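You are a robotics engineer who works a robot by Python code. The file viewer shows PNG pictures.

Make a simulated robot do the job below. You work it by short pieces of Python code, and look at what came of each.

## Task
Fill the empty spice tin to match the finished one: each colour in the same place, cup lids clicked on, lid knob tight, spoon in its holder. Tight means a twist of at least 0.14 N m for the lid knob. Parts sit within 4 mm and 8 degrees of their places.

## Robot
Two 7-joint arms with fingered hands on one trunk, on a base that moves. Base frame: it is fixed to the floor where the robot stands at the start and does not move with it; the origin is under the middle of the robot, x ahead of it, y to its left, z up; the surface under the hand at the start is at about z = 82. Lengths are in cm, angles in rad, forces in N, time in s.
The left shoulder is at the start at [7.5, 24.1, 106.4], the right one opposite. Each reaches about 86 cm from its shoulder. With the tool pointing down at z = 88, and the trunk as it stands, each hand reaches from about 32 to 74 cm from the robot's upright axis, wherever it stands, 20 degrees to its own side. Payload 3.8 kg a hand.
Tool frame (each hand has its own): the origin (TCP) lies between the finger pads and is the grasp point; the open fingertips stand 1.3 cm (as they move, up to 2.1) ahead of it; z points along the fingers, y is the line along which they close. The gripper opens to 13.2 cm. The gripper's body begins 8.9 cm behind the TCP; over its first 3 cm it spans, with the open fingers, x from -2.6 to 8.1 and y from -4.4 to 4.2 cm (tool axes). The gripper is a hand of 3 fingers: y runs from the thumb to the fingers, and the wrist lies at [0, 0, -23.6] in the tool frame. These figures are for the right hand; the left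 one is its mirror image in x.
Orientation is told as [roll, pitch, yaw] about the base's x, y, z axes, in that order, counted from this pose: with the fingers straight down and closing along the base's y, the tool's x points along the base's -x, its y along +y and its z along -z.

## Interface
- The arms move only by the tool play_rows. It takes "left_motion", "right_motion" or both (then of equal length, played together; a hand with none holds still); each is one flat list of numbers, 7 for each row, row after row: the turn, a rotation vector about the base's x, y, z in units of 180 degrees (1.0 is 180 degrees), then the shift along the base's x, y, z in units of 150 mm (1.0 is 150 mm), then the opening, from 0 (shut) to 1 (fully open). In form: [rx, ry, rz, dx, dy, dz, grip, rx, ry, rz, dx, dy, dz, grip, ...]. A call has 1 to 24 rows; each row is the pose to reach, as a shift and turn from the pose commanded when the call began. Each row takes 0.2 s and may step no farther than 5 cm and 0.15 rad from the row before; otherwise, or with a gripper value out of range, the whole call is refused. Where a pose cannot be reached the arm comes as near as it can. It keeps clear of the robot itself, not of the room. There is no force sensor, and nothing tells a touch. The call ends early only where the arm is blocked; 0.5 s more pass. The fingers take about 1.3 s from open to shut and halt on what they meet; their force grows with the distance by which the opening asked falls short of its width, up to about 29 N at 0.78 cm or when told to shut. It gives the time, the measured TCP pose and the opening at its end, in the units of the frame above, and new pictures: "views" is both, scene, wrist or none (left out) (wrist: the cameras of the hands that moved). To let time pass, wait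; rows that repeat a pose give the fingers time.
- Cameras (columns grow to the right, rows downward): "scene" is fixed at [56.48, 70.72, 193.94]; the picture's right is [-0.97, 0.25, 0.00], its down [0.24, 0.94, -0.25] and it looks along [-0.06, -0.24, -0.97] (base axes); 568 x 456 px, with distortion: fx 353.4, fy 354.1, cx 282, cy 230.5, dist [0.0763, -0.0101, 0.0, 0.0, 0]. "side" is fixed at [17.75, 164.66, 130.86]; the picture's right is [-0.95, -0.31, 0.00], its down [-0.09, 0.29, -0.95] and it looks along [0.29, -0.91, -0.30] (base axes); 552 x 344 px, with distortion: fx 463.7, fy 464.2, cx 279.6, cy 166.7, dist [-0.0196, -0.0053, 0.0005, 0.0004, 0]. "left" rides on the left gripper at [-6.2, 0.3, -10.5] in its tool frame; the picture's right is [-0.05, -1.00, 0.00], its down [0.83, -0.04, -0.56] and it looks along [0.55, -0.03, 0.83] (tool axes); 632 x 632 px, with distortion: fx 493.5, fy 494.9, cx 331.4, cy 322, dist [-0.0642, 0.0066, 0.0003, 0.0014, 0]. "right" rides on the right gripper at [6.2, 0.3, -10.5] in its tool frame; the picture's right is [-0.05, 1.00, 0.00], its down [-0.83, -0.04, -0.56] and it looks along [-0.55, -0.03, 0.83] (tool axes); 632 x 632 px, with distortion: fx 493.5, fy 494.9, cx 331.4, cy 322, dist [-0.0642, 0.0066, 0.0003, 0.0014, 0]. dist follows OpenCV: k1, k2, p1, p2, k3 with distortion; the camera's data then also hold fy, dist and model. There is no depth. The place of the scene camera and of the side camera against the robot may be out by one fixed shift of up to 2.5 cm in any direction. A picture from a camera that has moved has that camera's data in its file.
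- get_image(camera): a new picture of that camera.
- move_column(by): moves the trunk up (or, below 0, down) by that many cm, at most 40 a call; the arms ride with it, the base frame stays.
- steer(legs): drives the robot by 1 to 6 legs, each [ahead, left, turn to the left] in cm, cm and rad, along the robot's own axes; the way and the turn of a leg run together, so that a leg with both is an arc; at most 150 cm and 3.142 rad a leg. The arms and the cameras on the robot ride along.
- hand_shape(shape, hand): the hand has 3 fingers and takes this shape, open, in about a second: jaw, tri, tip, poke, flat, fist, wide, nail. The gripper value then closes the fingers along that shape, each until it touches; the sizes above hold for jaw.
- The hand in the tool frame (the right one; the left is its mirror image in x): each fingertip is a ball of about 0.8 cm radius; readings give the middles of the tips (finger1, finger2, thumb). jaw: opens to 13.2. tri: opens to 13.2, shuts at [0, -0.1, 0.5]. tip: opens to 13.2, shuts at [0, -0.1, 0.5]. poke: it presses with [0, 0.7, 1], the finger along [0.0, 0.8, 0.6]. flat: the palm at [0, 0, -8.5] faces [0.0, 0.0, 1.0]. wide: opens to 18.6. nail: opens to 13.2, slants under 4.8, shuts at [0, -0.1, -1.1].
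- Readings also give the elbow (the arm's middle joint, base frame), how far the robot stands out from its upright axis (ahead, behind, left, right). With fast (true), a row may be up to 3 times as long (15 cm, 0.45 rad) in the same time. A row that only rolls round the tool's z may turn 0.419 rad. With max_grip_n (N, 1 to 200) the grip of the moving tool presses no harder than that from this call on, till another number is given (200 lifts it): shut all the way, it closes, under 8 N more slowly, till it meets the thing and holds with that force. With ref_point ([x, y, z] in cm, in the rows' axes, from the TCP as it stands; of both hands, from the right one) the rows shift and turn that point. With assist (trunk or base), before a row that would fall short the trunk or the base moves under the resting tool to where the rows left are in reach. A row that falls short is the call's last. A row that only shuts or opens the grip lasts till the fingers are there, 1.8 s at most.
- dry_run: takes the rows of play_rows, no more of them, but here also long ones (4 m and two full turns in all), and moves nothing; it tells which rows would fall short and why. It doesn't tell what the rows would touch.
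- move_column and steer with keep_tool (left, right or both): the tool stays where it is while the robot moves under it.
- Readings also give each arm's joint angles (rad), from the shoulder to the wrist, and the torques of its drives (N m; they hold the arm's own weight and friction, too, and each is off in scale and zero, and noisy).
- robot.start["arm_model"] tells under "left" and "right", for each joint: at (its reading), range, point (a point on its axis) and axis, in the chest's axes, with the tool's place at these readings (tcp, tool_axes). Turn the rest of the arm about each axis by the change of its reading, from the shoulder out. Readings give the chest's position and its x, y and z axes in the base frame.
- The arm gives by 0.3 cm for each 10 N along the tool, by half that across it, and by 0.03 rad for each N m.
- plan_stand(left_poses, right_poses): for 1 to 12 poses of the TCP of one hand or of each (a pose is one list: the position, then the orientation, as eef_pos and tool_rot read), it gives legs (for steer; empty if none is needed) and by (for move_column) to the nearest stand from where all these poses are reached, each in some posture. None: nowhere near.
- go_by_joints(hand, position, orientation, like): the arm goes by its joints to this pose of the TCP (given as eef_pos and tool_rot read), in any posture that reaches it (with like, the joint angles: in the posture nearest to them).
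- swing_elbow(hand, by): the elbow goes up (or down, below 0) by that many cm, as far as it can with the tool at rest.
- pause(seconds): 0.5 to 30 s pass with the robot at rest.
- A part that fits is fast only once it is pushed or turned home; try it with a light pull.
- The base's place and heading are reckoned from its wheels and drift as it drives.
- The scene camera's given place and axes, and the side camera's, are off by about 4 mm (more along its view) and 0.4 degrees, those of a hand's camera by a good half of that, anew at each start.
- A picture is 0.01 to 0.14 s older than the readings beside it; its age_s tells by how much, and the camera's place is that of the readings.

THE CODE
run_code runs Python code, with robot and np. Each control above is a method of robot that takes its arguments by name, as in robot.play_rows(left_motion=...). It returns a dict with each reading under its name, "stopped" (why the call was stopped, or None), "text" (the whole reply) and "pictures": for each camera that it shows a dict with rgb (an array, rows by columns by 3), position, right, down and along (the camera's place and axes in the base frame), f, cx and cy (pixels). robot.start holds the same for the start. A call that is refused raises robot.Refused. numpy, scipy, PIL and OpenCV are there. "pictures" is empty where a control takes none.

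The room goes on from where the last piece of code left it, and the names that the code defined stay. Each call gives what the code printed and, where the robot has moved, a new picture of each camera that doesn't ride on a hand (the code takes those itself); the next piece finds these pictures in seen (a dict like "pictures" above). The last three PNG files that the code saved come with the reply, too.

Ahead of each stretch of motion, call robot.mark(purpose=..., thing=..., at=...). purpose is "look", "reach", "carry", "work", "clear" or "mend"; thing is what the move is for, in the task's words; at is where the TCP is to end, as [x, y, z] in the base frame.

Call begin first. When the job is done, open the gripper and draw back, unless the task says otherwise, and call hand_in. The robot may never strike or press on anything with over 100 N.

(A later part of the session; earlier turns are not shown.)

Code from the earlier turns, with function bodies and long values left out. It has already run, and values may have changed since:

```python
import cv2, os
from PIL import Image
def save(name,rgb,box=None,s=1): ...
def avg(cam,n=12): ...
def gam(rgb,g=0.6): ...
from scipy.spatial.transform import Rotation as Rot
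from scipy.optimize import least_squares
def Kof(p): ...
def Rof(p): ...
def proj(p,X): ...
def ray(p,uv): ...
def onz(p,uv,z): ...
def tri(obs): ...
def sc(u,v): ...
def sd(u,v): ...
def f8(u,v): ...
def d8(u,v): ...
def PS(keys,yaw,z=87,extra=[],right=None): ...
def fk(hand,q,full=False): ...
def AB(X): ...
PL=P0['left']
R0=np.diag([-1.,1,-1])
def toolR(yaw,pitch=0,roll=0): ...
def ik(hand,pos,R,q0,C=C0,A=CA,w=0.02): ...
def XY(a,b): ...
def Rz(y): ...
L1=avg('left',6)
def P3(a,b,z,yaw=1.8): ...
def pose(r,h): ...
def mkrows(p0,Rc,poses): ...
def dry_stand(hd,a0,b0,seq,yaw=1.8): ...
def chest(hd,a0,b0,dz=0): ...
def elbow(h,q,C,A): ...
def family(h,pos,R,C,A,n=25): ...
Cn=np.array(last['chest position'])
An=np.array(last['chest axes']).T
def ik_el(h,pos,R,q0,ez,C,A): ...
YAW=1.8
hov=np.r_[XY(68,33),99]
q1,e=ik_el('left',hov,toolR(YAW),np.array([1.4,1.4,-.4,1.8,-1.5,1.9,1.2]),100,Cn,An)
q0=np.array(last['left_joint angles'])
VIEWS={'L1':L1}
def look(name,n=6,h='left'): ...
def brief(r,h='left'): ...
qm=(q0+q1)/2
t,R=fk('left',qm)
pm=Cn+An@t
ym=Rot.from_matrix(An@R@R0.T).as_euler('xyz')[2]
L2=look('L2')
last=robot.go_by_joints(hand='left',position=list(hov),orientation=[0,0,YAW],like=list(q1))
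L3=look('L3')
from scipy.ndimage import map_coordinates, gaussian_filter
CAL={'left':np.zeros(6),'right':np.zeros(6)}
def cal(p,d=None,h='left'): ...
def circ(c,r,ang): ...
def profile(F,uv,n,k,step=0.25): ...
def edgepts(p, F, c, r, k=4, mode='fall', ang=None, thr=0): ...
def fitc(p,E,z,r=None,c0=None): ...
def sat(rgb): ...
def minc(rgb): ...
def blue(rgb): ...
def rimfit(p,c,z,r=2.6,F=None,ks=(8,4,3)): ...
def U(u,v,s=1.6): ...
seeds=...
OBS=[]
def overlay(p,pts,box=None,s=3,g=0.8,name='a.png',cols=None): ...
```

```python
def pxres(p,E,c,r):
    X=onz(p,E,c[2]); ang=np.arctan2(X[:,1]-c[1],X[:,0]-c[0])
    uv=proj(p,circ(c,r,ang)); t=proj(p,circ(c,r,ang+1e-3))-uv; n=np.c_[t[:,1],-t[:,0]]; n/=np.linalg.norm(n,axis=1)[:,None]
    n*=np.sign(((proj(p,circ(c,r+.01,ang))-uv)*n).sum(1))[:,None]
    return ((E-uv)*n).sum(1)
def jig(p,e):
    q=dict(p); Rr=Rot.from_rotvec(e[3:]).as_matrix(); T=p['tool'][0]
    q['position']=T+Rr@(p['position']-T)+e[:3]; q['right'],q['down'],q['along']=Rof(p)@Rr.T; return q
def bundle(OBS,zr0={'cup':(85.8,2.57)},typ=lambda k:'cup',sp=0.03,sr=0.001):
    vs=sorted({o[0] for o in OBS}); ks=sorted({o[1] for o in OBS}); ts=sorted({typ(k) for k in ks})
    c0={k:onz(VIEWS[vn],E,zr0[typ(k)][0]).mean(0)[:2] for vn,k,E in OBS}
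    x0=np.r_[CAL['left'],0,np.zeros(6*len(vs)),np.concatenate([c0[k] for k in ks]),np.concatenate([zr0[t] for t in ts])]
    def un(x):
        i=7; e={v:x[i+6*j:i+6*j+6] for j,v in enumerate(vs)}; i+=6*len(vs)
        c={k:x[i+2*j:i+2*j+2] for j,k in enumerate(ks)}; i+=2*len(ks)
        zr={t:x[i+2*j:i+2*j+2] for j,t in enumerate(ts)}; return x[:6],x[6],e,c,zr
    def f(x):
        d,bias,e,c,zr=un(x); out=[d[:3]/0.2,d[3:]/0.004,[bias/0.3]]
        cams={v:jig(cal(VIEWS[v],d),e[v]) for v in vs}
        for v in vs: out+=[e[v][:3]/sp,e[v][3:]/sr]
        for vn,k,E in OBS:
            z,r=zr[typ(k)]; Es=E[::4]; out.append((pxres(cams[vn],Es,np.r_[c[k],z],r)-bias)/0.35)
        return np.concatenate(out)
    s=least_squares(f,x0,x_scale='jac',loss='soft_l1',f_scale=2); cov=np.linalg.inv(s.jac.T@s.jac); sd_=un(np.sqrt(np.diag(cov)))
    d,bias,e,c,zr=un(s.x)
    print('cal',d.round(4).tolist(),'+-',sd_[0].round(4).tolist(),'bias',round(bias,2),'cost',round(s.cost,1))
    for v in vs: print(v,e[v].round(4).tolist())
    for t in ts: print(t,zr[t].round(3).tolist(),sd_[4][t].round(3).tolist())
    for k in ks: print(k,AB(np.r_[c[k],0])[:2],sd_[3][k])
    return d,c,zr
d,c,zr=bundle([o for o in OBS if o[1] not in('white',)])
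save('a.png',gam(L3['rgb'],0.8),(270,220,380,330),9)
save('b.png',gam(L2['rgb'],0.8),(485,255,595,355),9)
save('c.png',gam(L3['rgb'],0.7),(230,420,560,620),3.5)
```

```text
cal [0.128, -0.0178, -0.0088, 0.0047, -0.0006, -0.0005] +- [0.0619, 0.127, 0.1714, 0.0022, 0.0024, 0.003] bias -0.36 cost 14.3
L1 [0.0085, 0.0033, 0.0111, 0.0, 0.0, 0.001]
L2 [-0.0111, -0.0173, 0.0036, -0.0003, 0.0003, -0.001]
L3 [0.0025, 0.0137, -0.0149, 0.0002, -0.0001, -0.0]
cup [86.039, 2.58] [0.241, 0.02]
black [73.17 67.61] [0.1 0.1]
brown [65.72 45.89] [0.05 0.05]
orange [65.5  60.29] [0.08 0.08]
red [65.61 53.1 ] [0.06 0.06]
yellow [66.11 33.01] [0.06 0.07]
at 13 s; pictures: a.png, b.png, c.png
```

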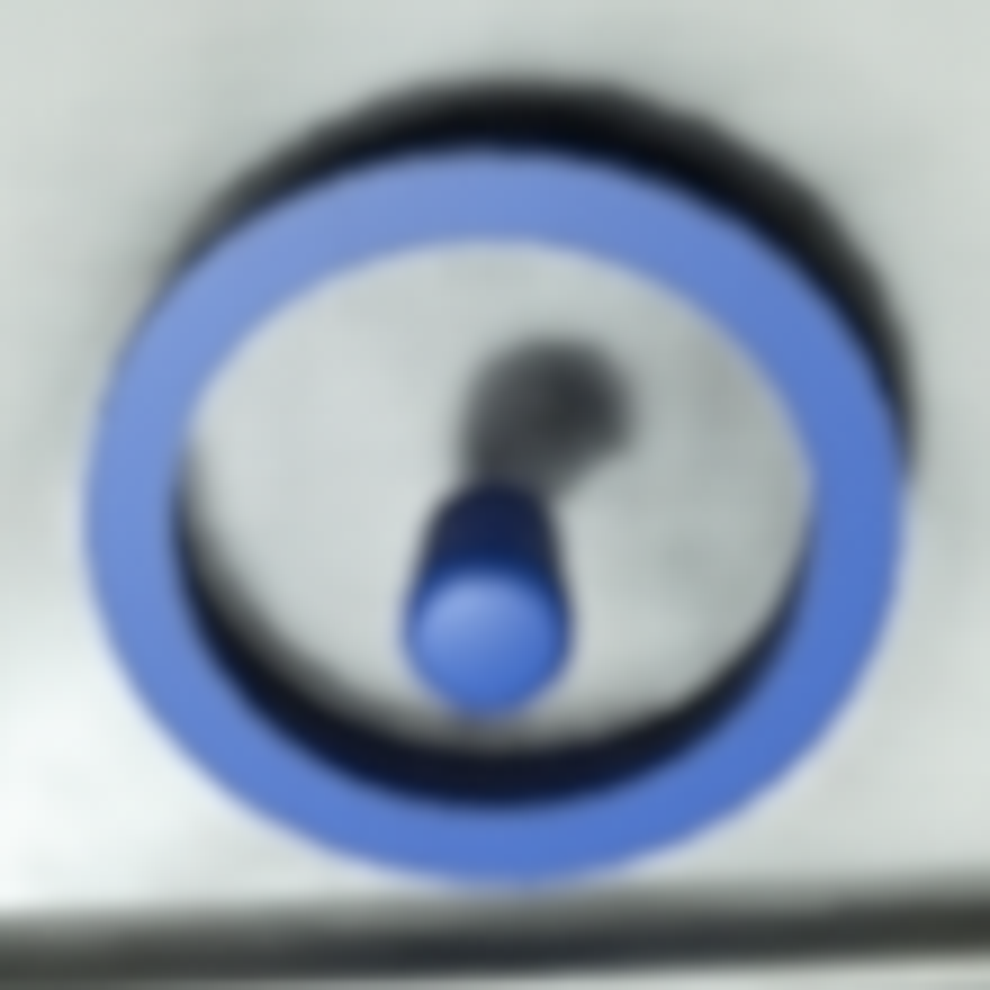

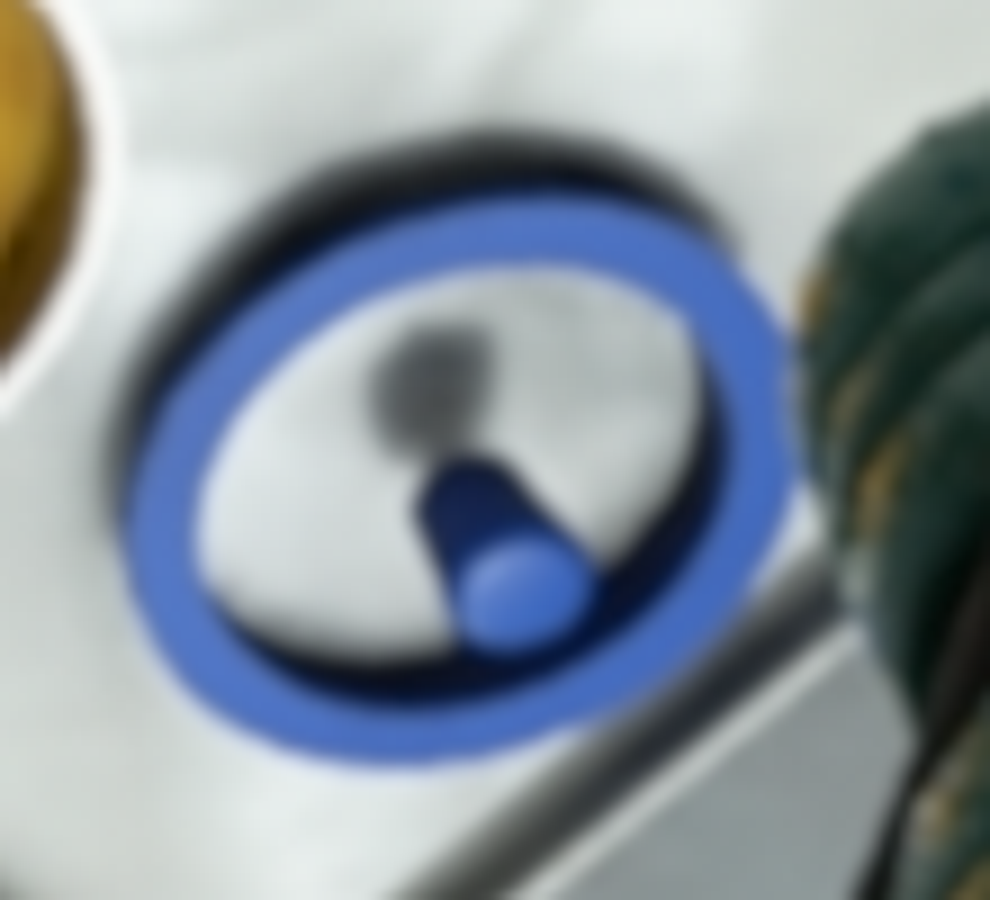

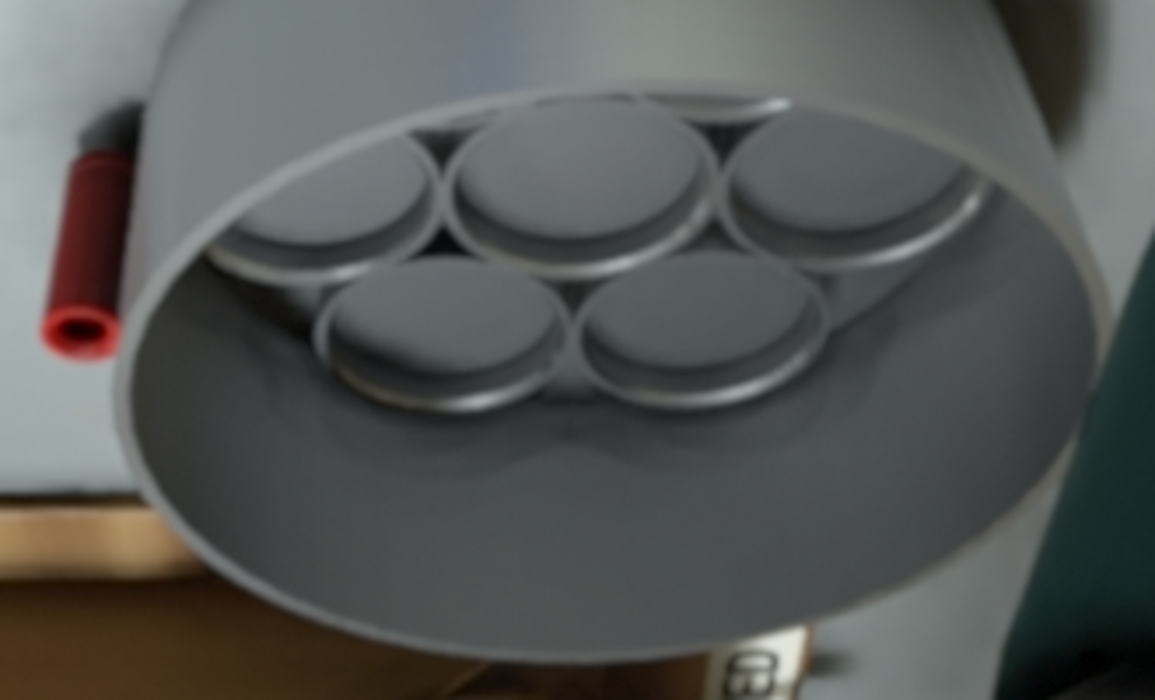

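```python
CAL['left']=d
def bmr(rgb): return rgb[...,2]-rgb[...,0]
def lidedges(p,c,z,ro=2.8,ri=2.2,ks=(5,3)):
    F=bmr(p['rgb']); c=np.array(c[:2])
    for k in ks:
        Eo=edgepts(p,F,[*c,z],ro,k,'fall',thr=0.8); Ei=edgepts(p,F,[*c,z],ri,min(k,4),'rise',thr=0.8)
        vo,mo,reso=fitc(p,Eo,z,c0=c); vi,mi,resi=fitc(p,Ei,z,c0=c); c=vo[:2]; ro=vo[2]; ri=vi[2]
    return vo,vi,Eo[abs(reso)<.06],Ei[abs(resi)<.06]
OB2=[]
for vn,k,uv in [('L2','l7',(858,492)),('L3','l7',(520,443)),('L1','l5',(271,106)),('L1','l4',(223,315))]:
    p=cal(VIEWS[vn]); c=onz(p,U(*uv),83); vo,vi,Eo,Ei=lidedges(p,c,83)
    print(vn,k,AB(np.r_[vo[:2],0])[:2],vo[2],AB(np.r_[vi[:2],0])[:2],vi[2],len(Eo),len(Ei)); OB2.append((vn,k,Eo))
OBS=[o for o in OBS if o[1]!='white']
typ=lambda k:'lid' if k[0]=='l' else 'cup'
ZR={'cup':(86,2.57),'lid':(83,2.8)}
d,c,zr=bundle(OBS+OB2,ZR,typ); CAL['left']=d
def cr(box,s): return lambda u,v:(box[0]+(u+.5)/s-.5,box[1]+(v+.5)/s-.5)
a_=cr((270,220),9); b_=cr((485,255),9)
c2,c3=cal(L2),cal(L3)
X,res=tri([(c3,a_(487,637)),(c2,b_(527,590))]); print('knob head',AB(X),res, 'dia',np.linalg.norm(onz(c3,a_(404,630),X[2])-onz(c3,a_(572,630),X[2])))
X,res=tri([(c3,a_(494,525)),(c2,b_(465,500))]); print('knob base',AB(X),res, 'dia',np.linalg.norm(onz(c3,a_(435,520),X[2])-onz(c3,a_(553,520),X[2])))
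X,res=tri([(c3,a_(553,403)),(c2,b_(432,385))]); print('knob shadow',AB(X),res)
X,res=tri([(c3,U(466,34)),(c2,U(627,351)),(cal(L1),U(797,72))]); print('spoon hole',AB(X),res)
```

```text
L2 l7 [67.24 24.54] 2.7998439950017735 [67.23 24.53] 2.1881921223912926 78 90
L3 l7 [67.15 24.5 ] 2.7930986811376752 [67.15 24.49] 2.1756775758280646 90 90
L1 l5 [73.07 60.43] 2.786654593809527 [73.07 60.42] 2.1656173031069557 90 90
L1 l4 [65.46 67.94] 2.785038242169317 [65.46 67.94] 2.160086325663411 90 90
cal [0.1588, -0.0114, -0.0044, 0.0043, -0.0001, 0.0002] +- [0.0566, 0.1252, 0.1708, 0.0021, 0.0023, 0.0029] bias -0.24 cost 29.5
L1 [0.0089, 0.0052, 0.0143, 0.0, 0.0001, 0.0008]
L2 [-0.0103, -0.0222, 0.0003, -0.0001, 0.0005, -0.0015]
L3 [0.0014, 0.0162, -0.0146, 0.0003, -0.0003, 0.0004]
cup [86.046, 2.572] [0.237, 0.018]
lid [82.922, 2.813] [0.26, 0.023]
black [73.17 67.62] [0.09 0.09]
brown [65.73 45.88] [0.05 0.05]
l4 [65.44 67.99] [0.11 0.11]
l5 [73.08 60.47] [0.07 0.08]
l7 [67.18 24.49] [0.08 0.1 ]
orange [65.5  60.29] [0.08 0.08]
red [65.62 53.09] [0.06 0.06]
yellow [66.12 33.02] [0.06 0.06]
knob head [67.17 24.34 84.14] [array([0.7, 0.5]), array([-0.7,  0. ])] dia 1.1049075364592136
knob base [67.21 24.61 83.1 ] [array([0.6, 0.4]), array([-0.6,  0.1])] dia 0.7955859929380762
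knob shadow [67.62 25.11 82.32] [array([0.4, 0.3]), array([-0.5,  0. ])]
spoon hole [66.32 38.34 84.64] [array([-1.9, -0.2]), array([0. , 0.8]), array([-0.8, -1.7])]
at 13 s; pictures: none, as the robot has not moved
```

```python
CMD={'left':[hov.copy(),toolR(YAW),1.0],'right':[*pose(last,'right'),1.0]}
from scipy.spatial.transform import Slerp
def path(h,wps,vmax=4.0,acc=1.6,vend=None,rad=3.0,wmax=0.13,start=None):
    # wps: list of (pos,R or None,grip or None); corners are rounded; returns a list of poses, one a row
    p,R,g=CMD[h] if start is None else start
    P=[np.array(p,float)];Rs=[R];G=[g]
    for w in wps:
        P.append(np.array(w[0],float)); Rs.append(Rs[-1] if len(w)<2 or w[1] is None else w[1]); G.append(G[-1] if len(w)<3 or w[2] is None else w[2])
    n=len(P); L=[np.linalg.norm(P[i+1]-P[i]) for i in range(n-1)]
    rads=[0]+[min(rad[i-1] if np.ndim(rad) else rad,L[i-1]*(0.5 if i>1 else 0.9),L[i]*(0.5 if i<n-2 else 0.9)) for i in range(1,n-1)]+[0]
    pts=[];us=[]
    for i in range(n-1):
        l=max(L[i],1e-6); u0=rads[i]/l; u1=1-rads[i+1]/l
        for u in np.linspace(u0,u1,40): pts.append(P[i]+(P[i+1]-P[i])*u); us.append(i+u)
        if i<n-2:
            u2=rads[i+1]/max(L[i+1],1e-6); A_=pts[-1]; B_=P[i+1]; C_=P[i+1]+(P[i+2]-P[i+1])*u2
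            for s in np.linspace(0,1,22)[1:-1]: pts.append((1-s)**2*A_+2*s*(1-s)*B_+s*s*C_); us.append(i+u1+(1-u1+u2)*s)
    pts=np.array(pts);us=np.clip(np.array(us),0,n-1); sl=Slerp(np.arange(n),Rot.from_matrix(np.array(Rs))); RR=sl(us)
    dth=(RR[1:]*RR[:-1].inv()).magnitude(); ds=np.maximum(np.linalg.norm(np.diff(pts,axis=0),axis=1),dth*vmax/wmax)+1e-9; S=np.r_[0,np.cumsum(ds)]
    vend=acc*0.5 if vend is None else vend
    for N in range(1,200):
        v=np.minimum(np.minimum(acc*(np.arange(N)+0.8),vend+acc*np.arange(N)[::-1]),vmax)
        if v.sum()>=S[-1]-1e-6: break
    ss=np.cumsum(v)/v.sum()*S[-1]; out=[]
    for s in ss:
        u=np.interp(s,S,us); out.append((np.array([np.interp(s,S,pts[:,k]) for k in range(3)]),sl(min(u,n-1)).as_matrix(),float(np.interp(u,np.arange(n),G))))
    return out
def play(h,poses,quiet=False,**kw):
    global last
    for i in range(0,len(poses),24):
        ch=poses[i:i+24]
        last=robot.play_rows(**{h+'_motion':mkrows(CMD[h][0],CMD[h][1],ch)},**kw)
        CMD[h]=[np.array(ch[-1][0]),ch[-1][1],ch[-1][2]]
        if last['stopped'] or 'commanded pose is now' in last['text'] or 'short' in last['text']:
            print(last['text']); CMD[h][:2]=pose(last,h); raise RuntimeError('stopped')
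    if not quiet: brief(last,h); print('   err',AB(pose(last,h)[0]-CMD[h][0]))
    return last
def dry(h,poses): print(robot.dry_run(**{h+'_motion':mkrows(CMD[h][0],CMD[h][1],poses)})['text'].split('\n')[0])
RY=toolR(YAW)
POS={k:np.array(v) for k,v in c.items()}
ZT=82.25; ZL=zr['lid'][0]; ZC=zr['cup'][0]
def W(a,b,z): return np.r_[XY(a,b),z]
seq=[(67.2,24.5,88),(67.2,24.5,84),(66.1,33,89),(66.1,33,87),(66.1,33,96),(72.4,7.7,97),(72.4,7.7,87),(72.4,7.7,96),(77,46,95),(77,46,84),(66,46,89),(66,46,96),(78.4,7.7,97),(78.4,7.7,87),(78.4,7.7,96),(65.5,68,95),(65.5,68,84)]
dry('left',[(W(*s),RY,.2) for s in seq])
last=robot.hand_shape(shape='tip',hand='left'); brief(last)
play('left',path('left',[(np.r_[POS['l7'],90],RY,0.22),(np.r_[POS['l7'],87.5],RY,0.22)],vmax=3))
L4=look('L4'); save('a.png',gam(L4['rgb'],0.8),None,1.6)
```

```text
every row is in reach
t 13.5 AB [68.07 33.07 98.98] rot [0.004, 0.0, 1.799] w 13.19 q [ 1.58  1.52 -0.62  1.85 -1.35  1.94  1.12] elb [ 55.49  57.74 111.53] tq [10.17  5.93  5.65  0.04  0.1   0.06  0.04] tips [[-1.23, 7.4, 0.49], [1.2, 7.35, 0.55], [-0.03, -7.5, 0.38]]  
t 15.3 AB [67.17 24.67 87.62] rot [0.004, -0.001, 1.799] w 4.47 q [ 1.57  1.31 -0.87  1.91 -1.54  1.72  1.29] elb [ 58.97  52.78 106.91] tq [11.64  5.65  6.18  1.56  0.12  0.04  0.02] tips [[-1.21, 2.49, 0.57], [1.17, 2.48, 0.52], [0.01, -3.73, 0.41]]  
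   err [-0.    0.18  0.12]
at 15 s; pictures: scene, side, a.png
```

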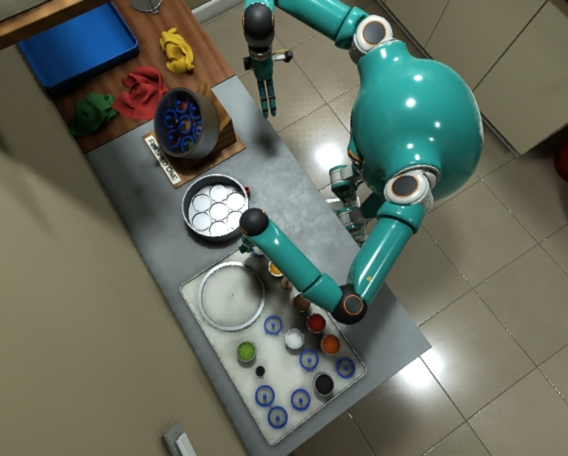

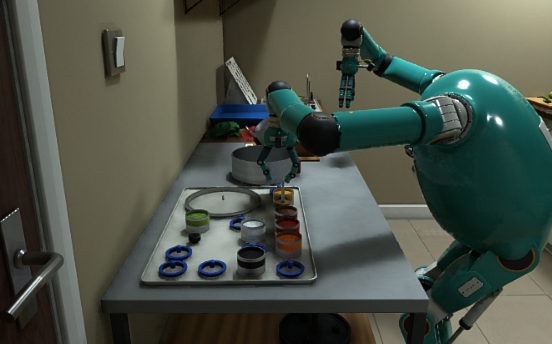

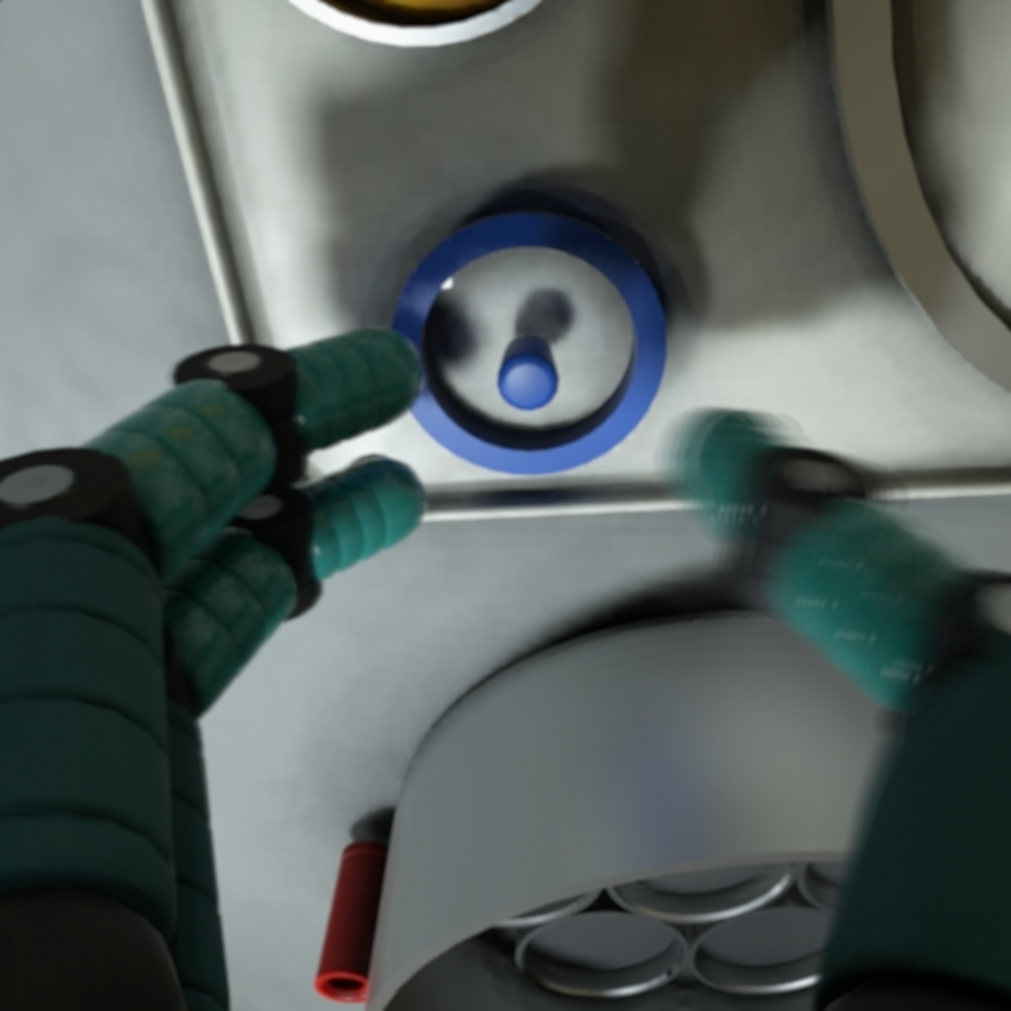

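```python
MOUNT={}
def setmount(h,p,tool):
    T,R=tool; MOUNT[h]=(R.T@(p['position']-T),R.T@Rof(p).T)
ms=[]
for v in ['L1','L2','L3']:
    p=VIEWS[v]; T,R=p['tool']; ms.append((R.T@(p['position']-T),R.T@Rof(p).T)); print(ms[-1][0].round(3).tolist(),ms[-1][1].round(4).tolist())
MOUNT['left']=(np.mean([m[0] for m in ms],0),Rot.from_matrix([m[1] for m in ms]).mean().as_matrix())
def toolof(p,h='left'):
    R=Rof(p).T@MOUNT[h][1].T; return p['position']-R@MOUNT[h][0],R
def eul(R): return Rot.from_matrix(R@R0.T).as_euler('xyz')
def look(name,n=4,h='left'):
    import time
    for i in range(8):
        a=robot.get_image(camera=h)['pictures'][h]; time.sleep(0.15); b=robot.get_image(camera=h)['pictures'][h]
        dif=np.abs(cv2.blur(a['rgb'].astype(np.float32)-b['rgb'],(7,7))).max()
        if np.allclose(a['position'],b['position']) and dif<12: break
    p=avg(h,n); p['tool']=toolof(p,h); VIEWS[name]=p
    print(name,'tool',AB(p['tool'][0]),eul(p['tool'][1]).round(4).tolist(),'err',AB(p['tool'][0]-CMD[h][0]),i); return p
L4=look('L4'); save('a.png',gam(L4['rgb'],0.8),(150,100,550,400),2.5)
def blueF(rgb): return np.log(rgb[...,2]+8)-np.log(rgb[...,0]+8)
def lidedges(p,c,z,ro=2.8,ri=2.2,ks=(8,4),mask=None):
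    F=blueF(p['rgb']); c=np.array(c[:2]); 
    for k in ks:
        Eo=edgepts(p,bmr(p['rgb']),[*c,z],ro,k,'fall',thr=0.5); Ei=edgepts(p,bmr(p['rgb']),[*c,z],ri,min(k,5),'rise',thr=0.5)
        vo,mo,reso=fitc(p,Eo,z,c0=c); c=vo[:2]; ro=vo[2]; vi,mi,resi=fitc(p,Ei,z,c0=c); ri=vi[2]
    return vo,vi,Eo[abs(reso)<.04],Ei[abs(resi)<.04]
vo,vi,Eo,Ei=lidedges(cal(L4),POS['l7'],ZL); print(AB(np.r_[vo[:2],0]),vo[2],AB(np.r_[vi[:2],0]),vi[2],len(Eo))
OB2.append(('L4','l7',Eo))
d,c,zr=bundle(OBS+OB2,ZR,typ)
_=overlay(L4,[Eo,Ei],(220,110,450,320),4,name='b.png')
```

```text
[-6.111, 0.385, -10.48] [[-0.0532, 0.8308, 0.554], [-0.9986, -0.0444, -0.0293], [0.0003, -0.5548, 0.832]]
[-6.198, 0.41, -10.557] [[-0.0543, 0.8309, 0.5537], [-0.9985, -0.0444, -0.0313], [-0.0015, -0.5546, 0.8321]]
[-6.048, 0.558, -10.46] [[-0.0533, 0.8296, 0.5558], [-0.9986, -0.044, -0.0302], [-0.0006, -0.5566, 0.8308]]
L4 tool [67.23 24.61 87.51] [0.0038, -0.0005, 1.7987] err [0.05 0.12 0.01] 0
[67.21 24.5   0.  ] 2.8014455019203095 [67.21 24.51  0.  ] 2.196938613851036 81
cal [0.1483, -0.0041, 0.0007, 0.0041, -0.0008, 0.0008] +- [0.0526, 0.1222, 0.1698, 0.0018, 0.0017, 0.0025] bias -0.24 cost 32.8
L1 [0.008, 0.0045, 0.0144, 0.0001, 0.0002, 0.0009]
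L2 [-0.0095, -0.0195, -0.0008, -0.0, 0.0005, -0.0015]
L3 [0.0073, 0.0184, -0.0166, 0.0004, -0.0004, 0.0005]
L4 [-0.0057, -0.0036, 0.0029, -0.0, 0.0, -0.0]
cup [86.031, 2.573] [0.219, 0.016]
lid [82.91, 2.814] [0.221, 0.019]
black [73.15 67.63] [0.08 0.07]
brown [65.73 45.88] [0.04 0.05]
l4 [65.41 67.99] [0.08 0.08]
l5 [73.06 60.48] [0.06 0.05]
l7 [67.2  24.48] [0.06 0.06]
orange [65.49 60.29] [0.06 0.06]
red [65.61 53.09] [0.05 0.05]
yellow [66.13 33.01] [0.05 0.05]
at 15 s; pictures: a.png, b.png
```

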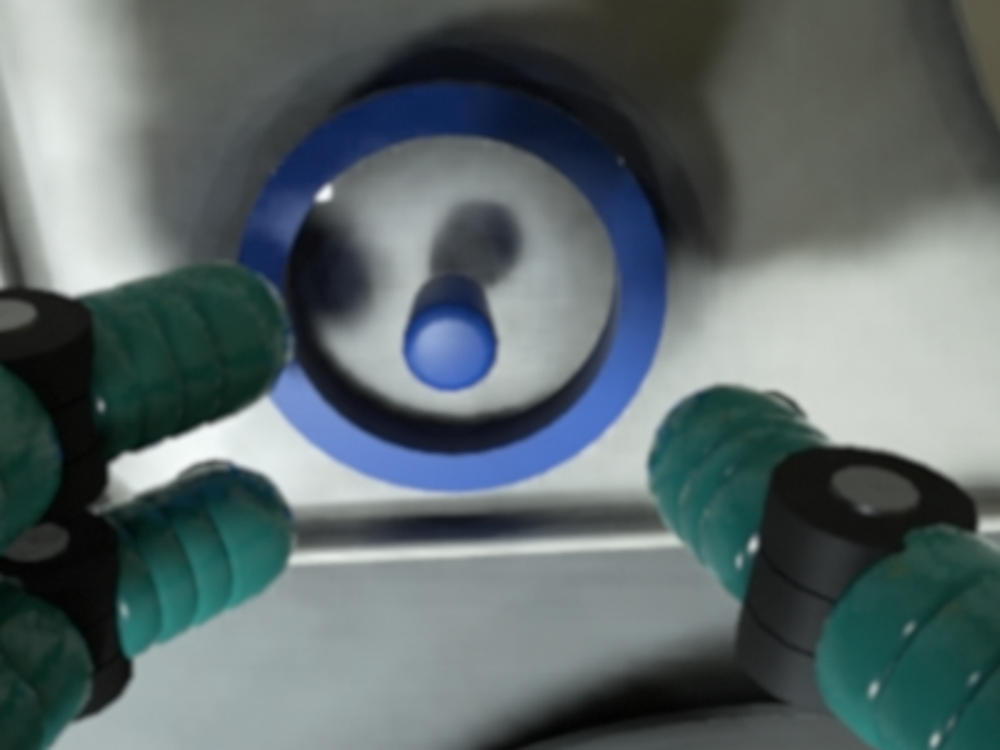

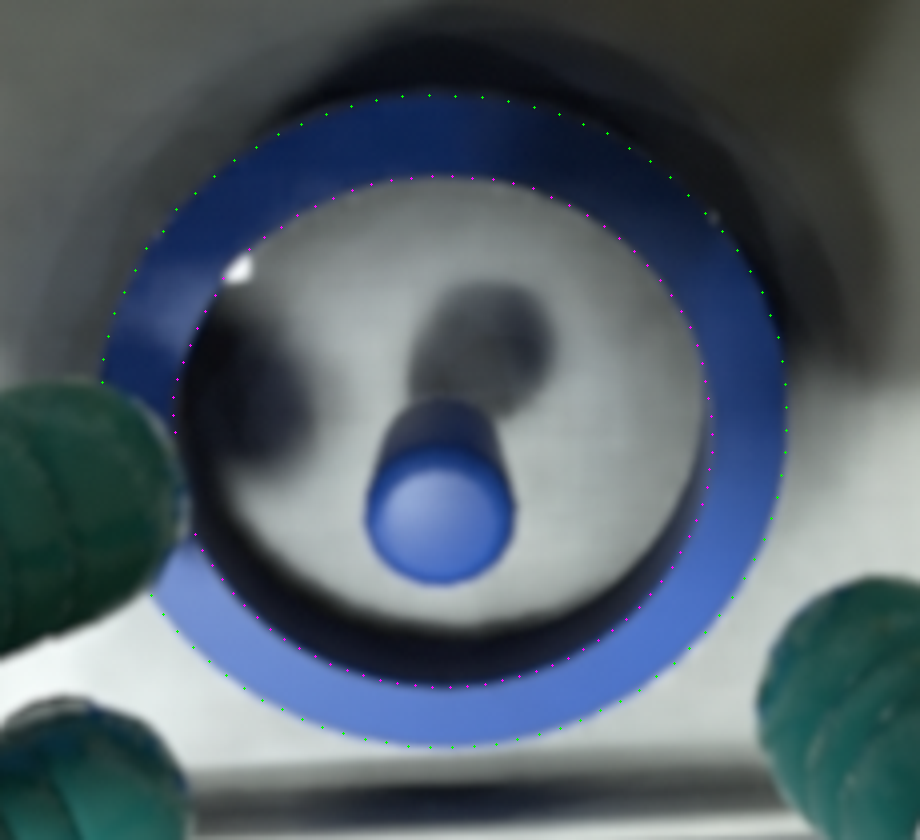

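```python
CAL['left']=d; POS.update({k:np.array(v) for k,v in c.items()}); ZL=zr['lid'][0]; ZC=zr['cup'][0]
ty=RY[:,1]; tx=RY[:,0]
g=np.r_[POS['l7'],84.28]-0.35*ty
robot.mark(purpose='reach',thing='cup lid for the yellow cup',at=list(g))
ps=path('left',[(g+[0,0,1.2],RY,0.2),(g,RY,0.18)],vmax=1.6,acc=0.8,rad=0.5)
ps+=[(g,RY,0.0)]
r=play('left',ps,max_grip_n=15,views='wrist')
p=r['pictures']['left']; T,R=pose(r,'left'); print((R.T@(p['position']-T)).round(3).tolist(),(R.T@Rof(p).T).round(4).tolist())
MOUNT['left']=(R.T@(p['position']-T),R.T@Rof(p).T)
L5=look('L5'); save('a.png',gam(L5['rgb'],0.7),(150,130,530,480),2.8)
```

```text
t 17.4 AB [67.66 24.51 84.4 ] rot [0.0, 0.001, 1.802] w 2.19 q [ 1.52  1.3  -0.9   1.9  -1.59  1.66  1.27] elb [ 58.75  52.68 105.61] tq [10.12  4.84  4.62  2.26  0.4   0.1   0.06] tips [[-1.19, 1.36, 0.33], [1.2, 1.03, 0.2], [0.04, -1.61, 0.26]]  
   err [0.11 0.06 0.12]
[-5.994, 0.282, -10.596] [[-0.0502, 0.8321, 0.5523], [-0.9987, -0.0426, -0.0267], [0.0013, -0.553, 0.8332]]
L5 tool [67.66 24.51 84.4 ] [-0.0, 0.001, 1.802] err [0.11 0.06 0.12] 1
at 17 s; pictures: scene, side, a.png
```

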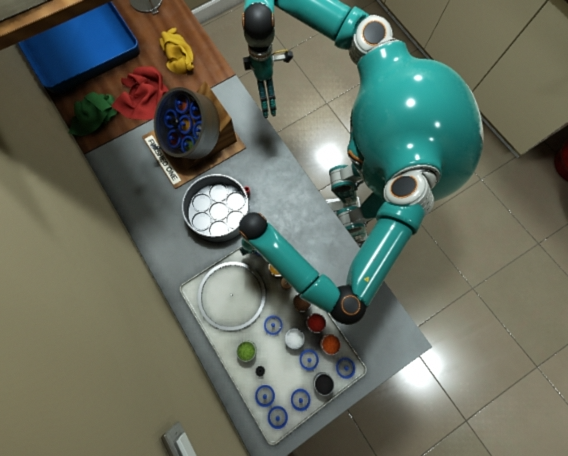

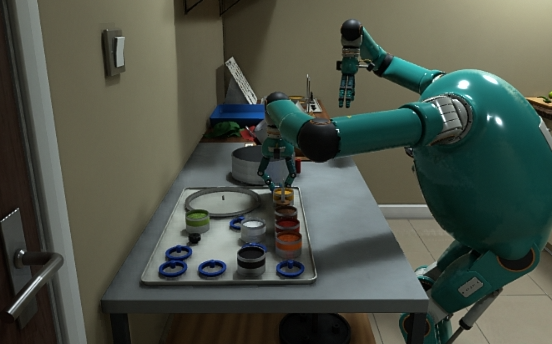

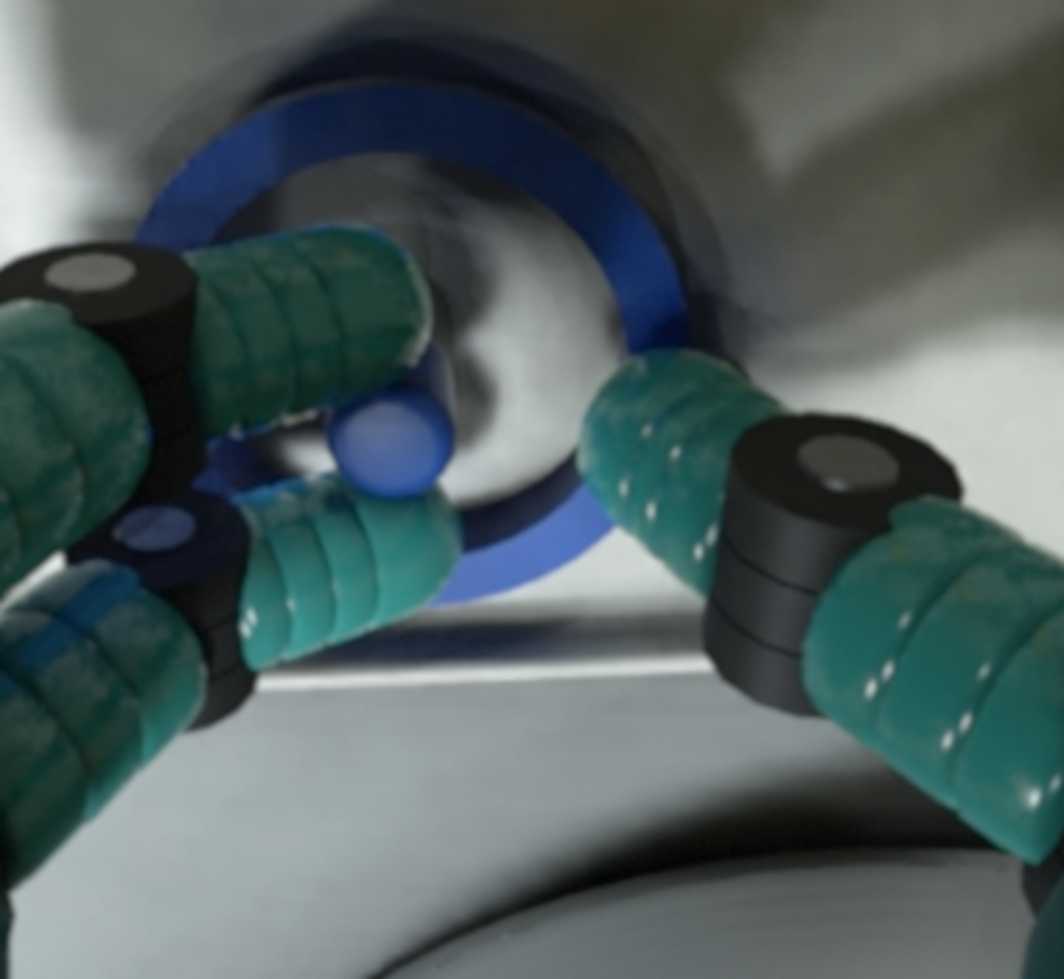

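```python
Rm=np.array([[-0.05,-1,0],[0.83,-0.04,-0.56],[0.55,-0.03,0.83]]).T
Rm=Rot.from_matrix([m[1] for m in ms]+[MOUNT['left'][1],R0.T@Rof(PL).T]).mean().as_matrix(); print(Rm.round(4).tolist())
MOUNT['left']=(np.array([-6.2,0.3,-10.5]),Rm)
for v in ['L1','L2','L3','L4','L5']:
    p=VIEWS[v]; p['tool']=toolof(p); print(v,AB(p['tool'][0]),eul(p['tool'][1]).round(4).tolist())
print('cmd',AB(CMD['left'][0]))
def intool(p,X): T,R=p['tool']; return (np.asarray(X)-T)@R
def fromtool(p,x): T,R=p['tool']; return np.asarray(x)@R.T+T
p=cal(L5); vo,vi,Eo,Ei=lidedges(p,POS['l7'],ZL); print(AB(np.r_[vo[:2],0]),vo[2],AB(np.r_[vi[:2],0]),vi[2],len(Eo),intool(p,np.r_[vo[:2],ZL]))
last=robot.pause(seconds=0.5); brief(last)
def ball(p,X,r=0.8):
    d=X-p['position']; d/=np.linalg.norm(d); u=np.cross(d,[1,0,0]); u/=np.linalg.norm(u); v=np.cross(d,u); a=np.linspace(0,6.283,40)
    return proj(p,X+r*(np.outer(np.cos(a),u)+np.outer(np.sin(a),v)))
L5=look('L5'); p=cal(L5)
an=np.linspace(0,6.283,60)
_=overlay(p,[Eo,np.vstack([ball(p,fromtool(p,t)) for t in last['left_fingertips']]),proj(p,circ(np.r_[vo[:2],84.15],.55,an)),proj(p,circ(np.r_[vo[:2],ZL],.4,an))],(150,130,530,480),2.8,g=0.7)
```

```text
[[-0.0524, 0.831, 0.5538], [-0.9986, -0.0436, -0.0291], [-0.0001, -0.5545, 0.8322]]
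L1 [ 67.03  50.34 111.76] [-0.0007, 0.0003, -0.0982]
L2 [ 68.5   44.96 103.32] [0.0026, 0.003, 0.928]
L3 [67.8  32.88 98.95] [0.0024, -0.0006, 1.801]
L4 [67.08 24.53 87.51] [0.0032, 0.0004, 1.7999]
L5 [67.63 24.32 84.48] [0.0015, -0.0008, 1.7999]
cmd [67.54 24.45 84.28]
[66.76 24.38  0.  ] 2.8097023928472766 [66.76 24.39  0.  ] 2.1952142361402243 50 [0.03 0.87 1.58]
t 17.9 AB [67.65 24.5  84.4 ] rot [0.001, 0.001, 1.8] w 2.18 q [ 1.52  1.3  -0.9   1.9  -1.59  1.66  1.27] elb [ 58.75  52.68 105.61] tq [10.53  4.88  4.6   2.16  0.47  0.13  0.06] tips [[-1.19, 1.36, 0.33], [1.17, 0.99, 0.23], [0.04, -1.61, 0.26]]  
L5 tool [67.62 24.33 84.47] [0.001, -0.0009, 1.7997] err [ 0.08 -0.12  0.19] 0
at 18 s; pictures: scene, side, a.png
```

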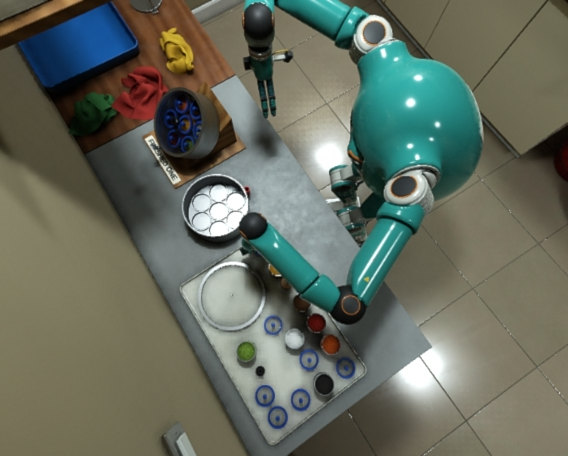

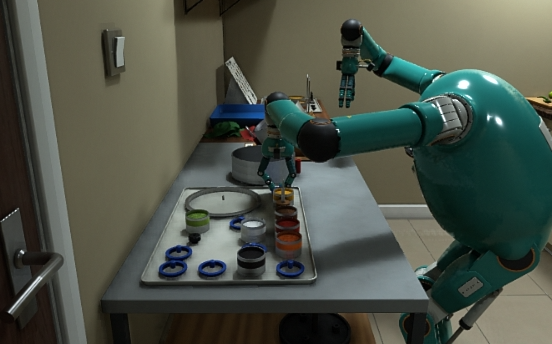

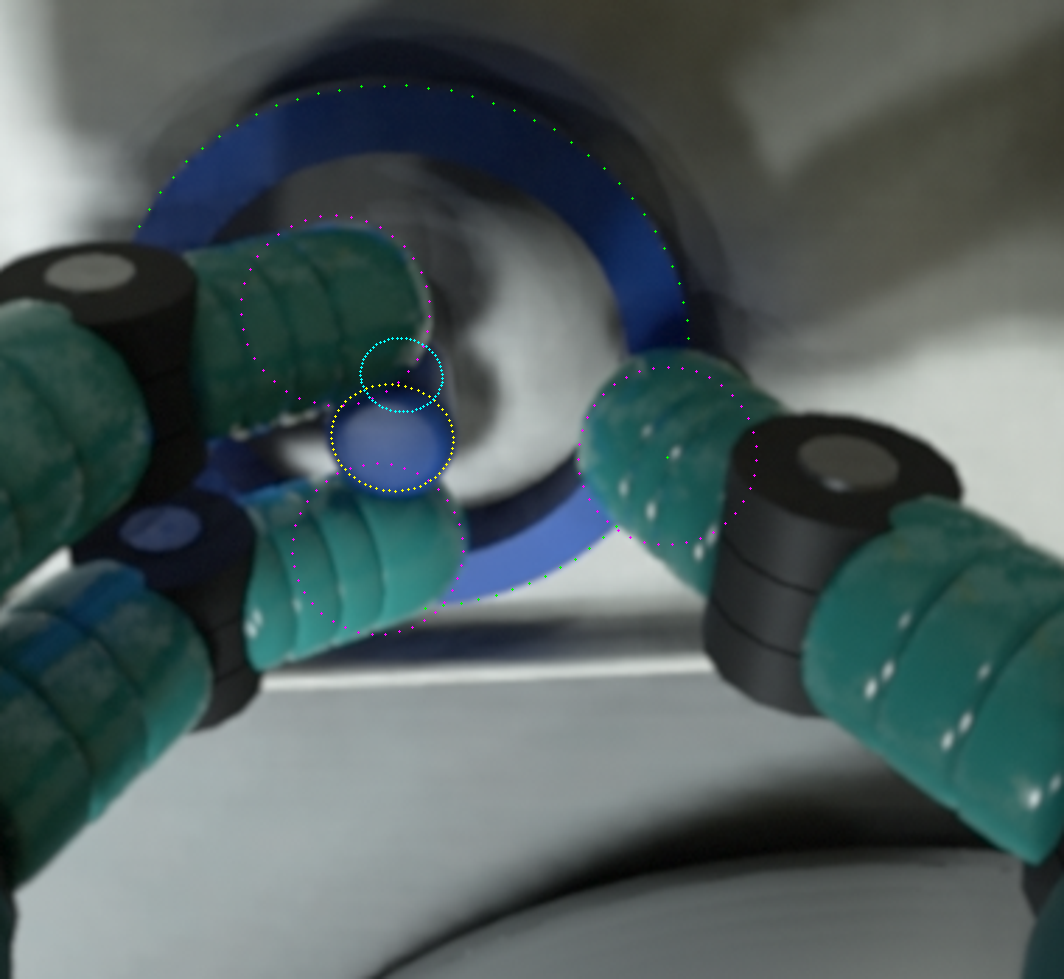

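```python
p=cal(L3); tips=np.array([[-1.2, 7.38, 0.52], [1.2, 7.38, 0.52], [0, -7.5, 0.39]])
B=np.vstack([ball(p,fromtool(p,t)) for t in tips])
i1=overlay(p,[B],(0,180,110,370),5,g=0.6,name=None); i2=overlay(p,[B],(540,220,632,410),5,g=0.6,name=None)
Image.fromarray(np.hstack([i1,i2])).save('a.png')
D1=avg('side',6); save('b.png',gam(D1['rgb'],0.6),(250,145,310,205),16)
```

```text
at 18 s; pictures: a.png, b.png
```

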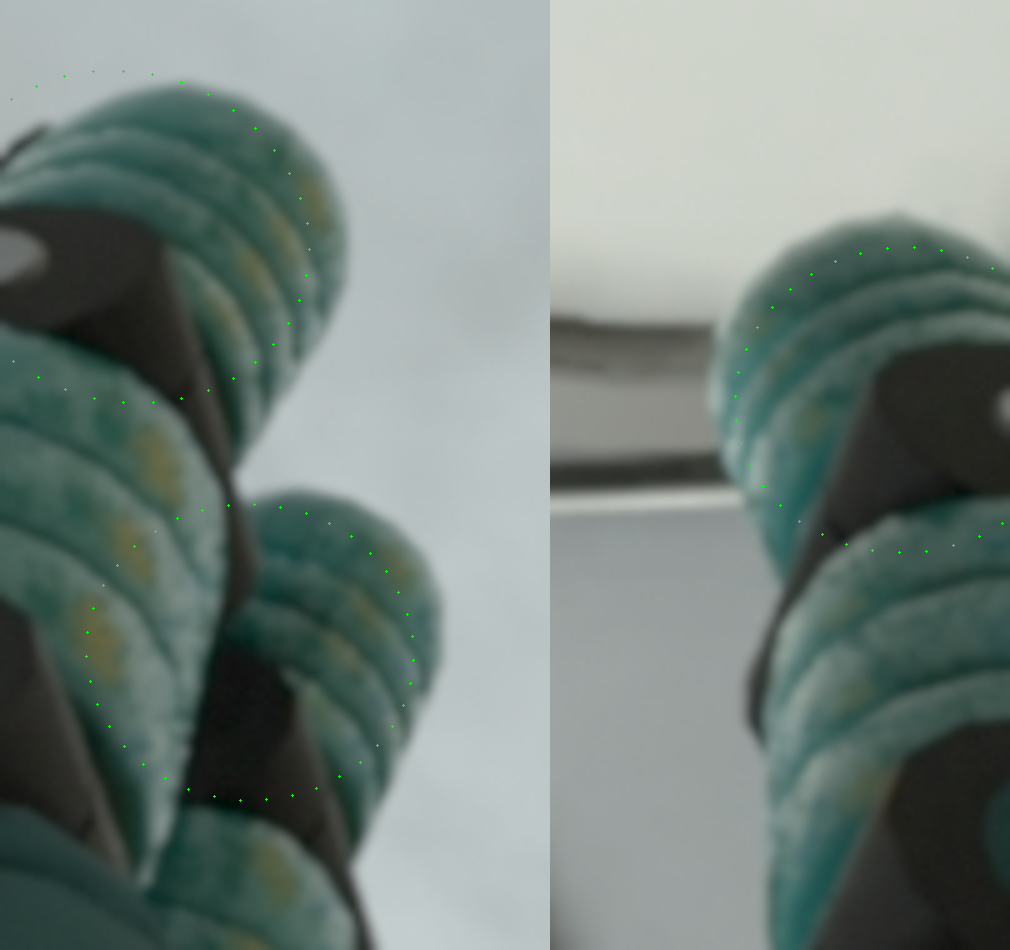

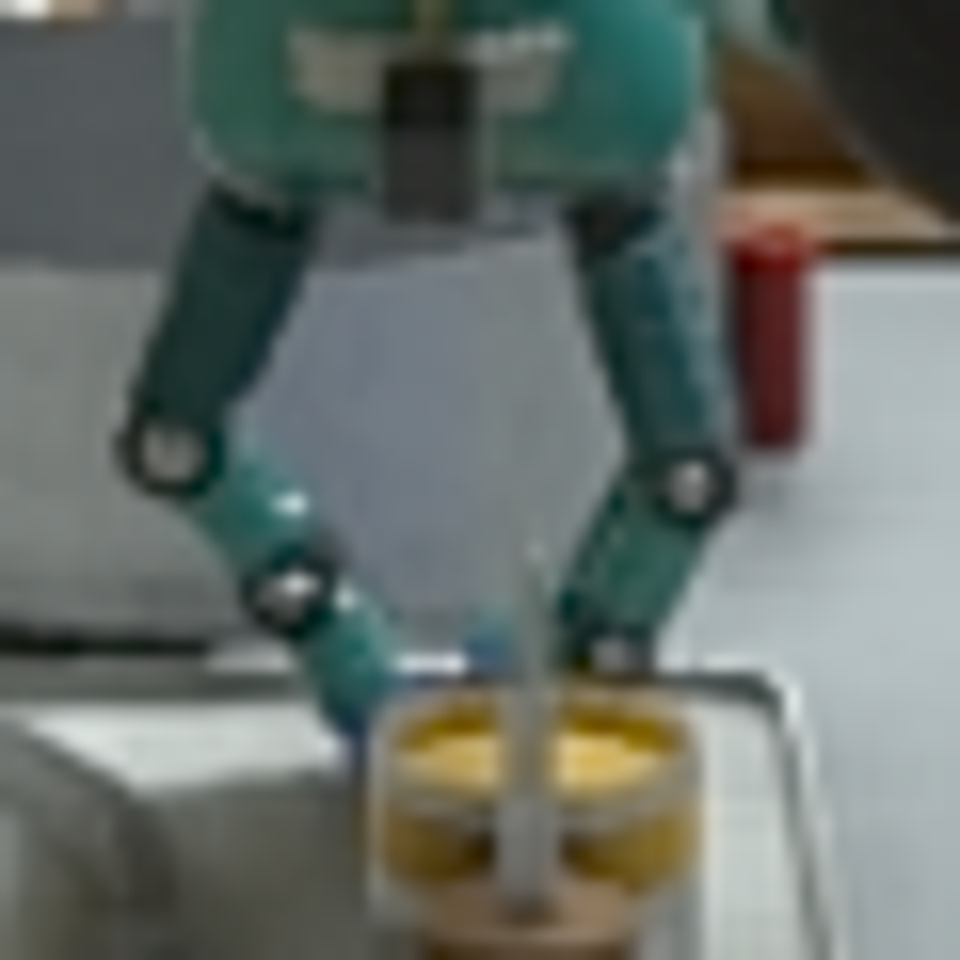

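```python
KN=np.array([-0.6,0.0,0])   # the knob's place in the tool frame
POS['l7']=vo[:2].copy()
g=np.r_[POS['l7'],84.9]-RY@KN
robot.mark(purpose='mend',thing='cup lid for the yellow cup',at=list(g))
p0=CMD['left'][0]
ps=[(p0+[0,0,0.3],RY,0.2),(p0+[0,0,0.6],RY,0.24),(np.r_[(p0+g)[:2]/2,84.9],RY,0.24),(g,RY,0.24)]
play('left',ps)
L6=look('L6'); p=cal(L6)
vo,vi,Eo,Ei=lidedges(p,POS['l7'],ZL); print(AB(np.r_[vo[:2],0]),vo[2],AB(np.r_[vi[:2],0]),vi[2],len(Eo),intool(p,np.r_[vo[:2],ZL]))
def showgrip(p,c,zl,name='a.png',box=(130,110,550,480),s=2.5,extra=[]):
    tips=np.array(last['left_fingertips'])+[0,0,0.3]
    return overlay(p,[np.vstack([ball(p,fromtool(p,t)) for t in tips]),proj(p,circ(np.r_[c[:2],zl+1.24],.55,an)),proj(p,circ(np.r_[c[:2],zl],2.8,an))]+extra,box,s,g=0.7,name=name)
_=showgrip(p,vo,ZL)
```

```text
t 19.2 AB [66.68 23.79 84.95] rot [0.003, 0.0, 1.798] w 3.36 q [ 1.54  1.29 -0.91  1.92 -1.58  1.66  1.31] elb [ 59.38  52.51 106.  ] tq [12.12  5.65  6.49  1.28  0.17  0.1   0.  ] tips [[-1.21, 2.59, 0.61], [1.15, 2.77, 0.64], [-0.02, -2.53, 0.38]]  
   err [-0.02  0.01  0.05]
L6 tool [66.6  23.75 84.8 ] [0.0044, -0.0004, 1.7978] err [-0.1  -0.04 -0.1 ] 3
[66.76 24.44  0.  ] 2.7465471802325268 [66.81 24.45  0.  ] 2.120747762117617 4 [-0.7  -0.1   1.89]
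at 19 s; pictures: scene, side, a.png
```

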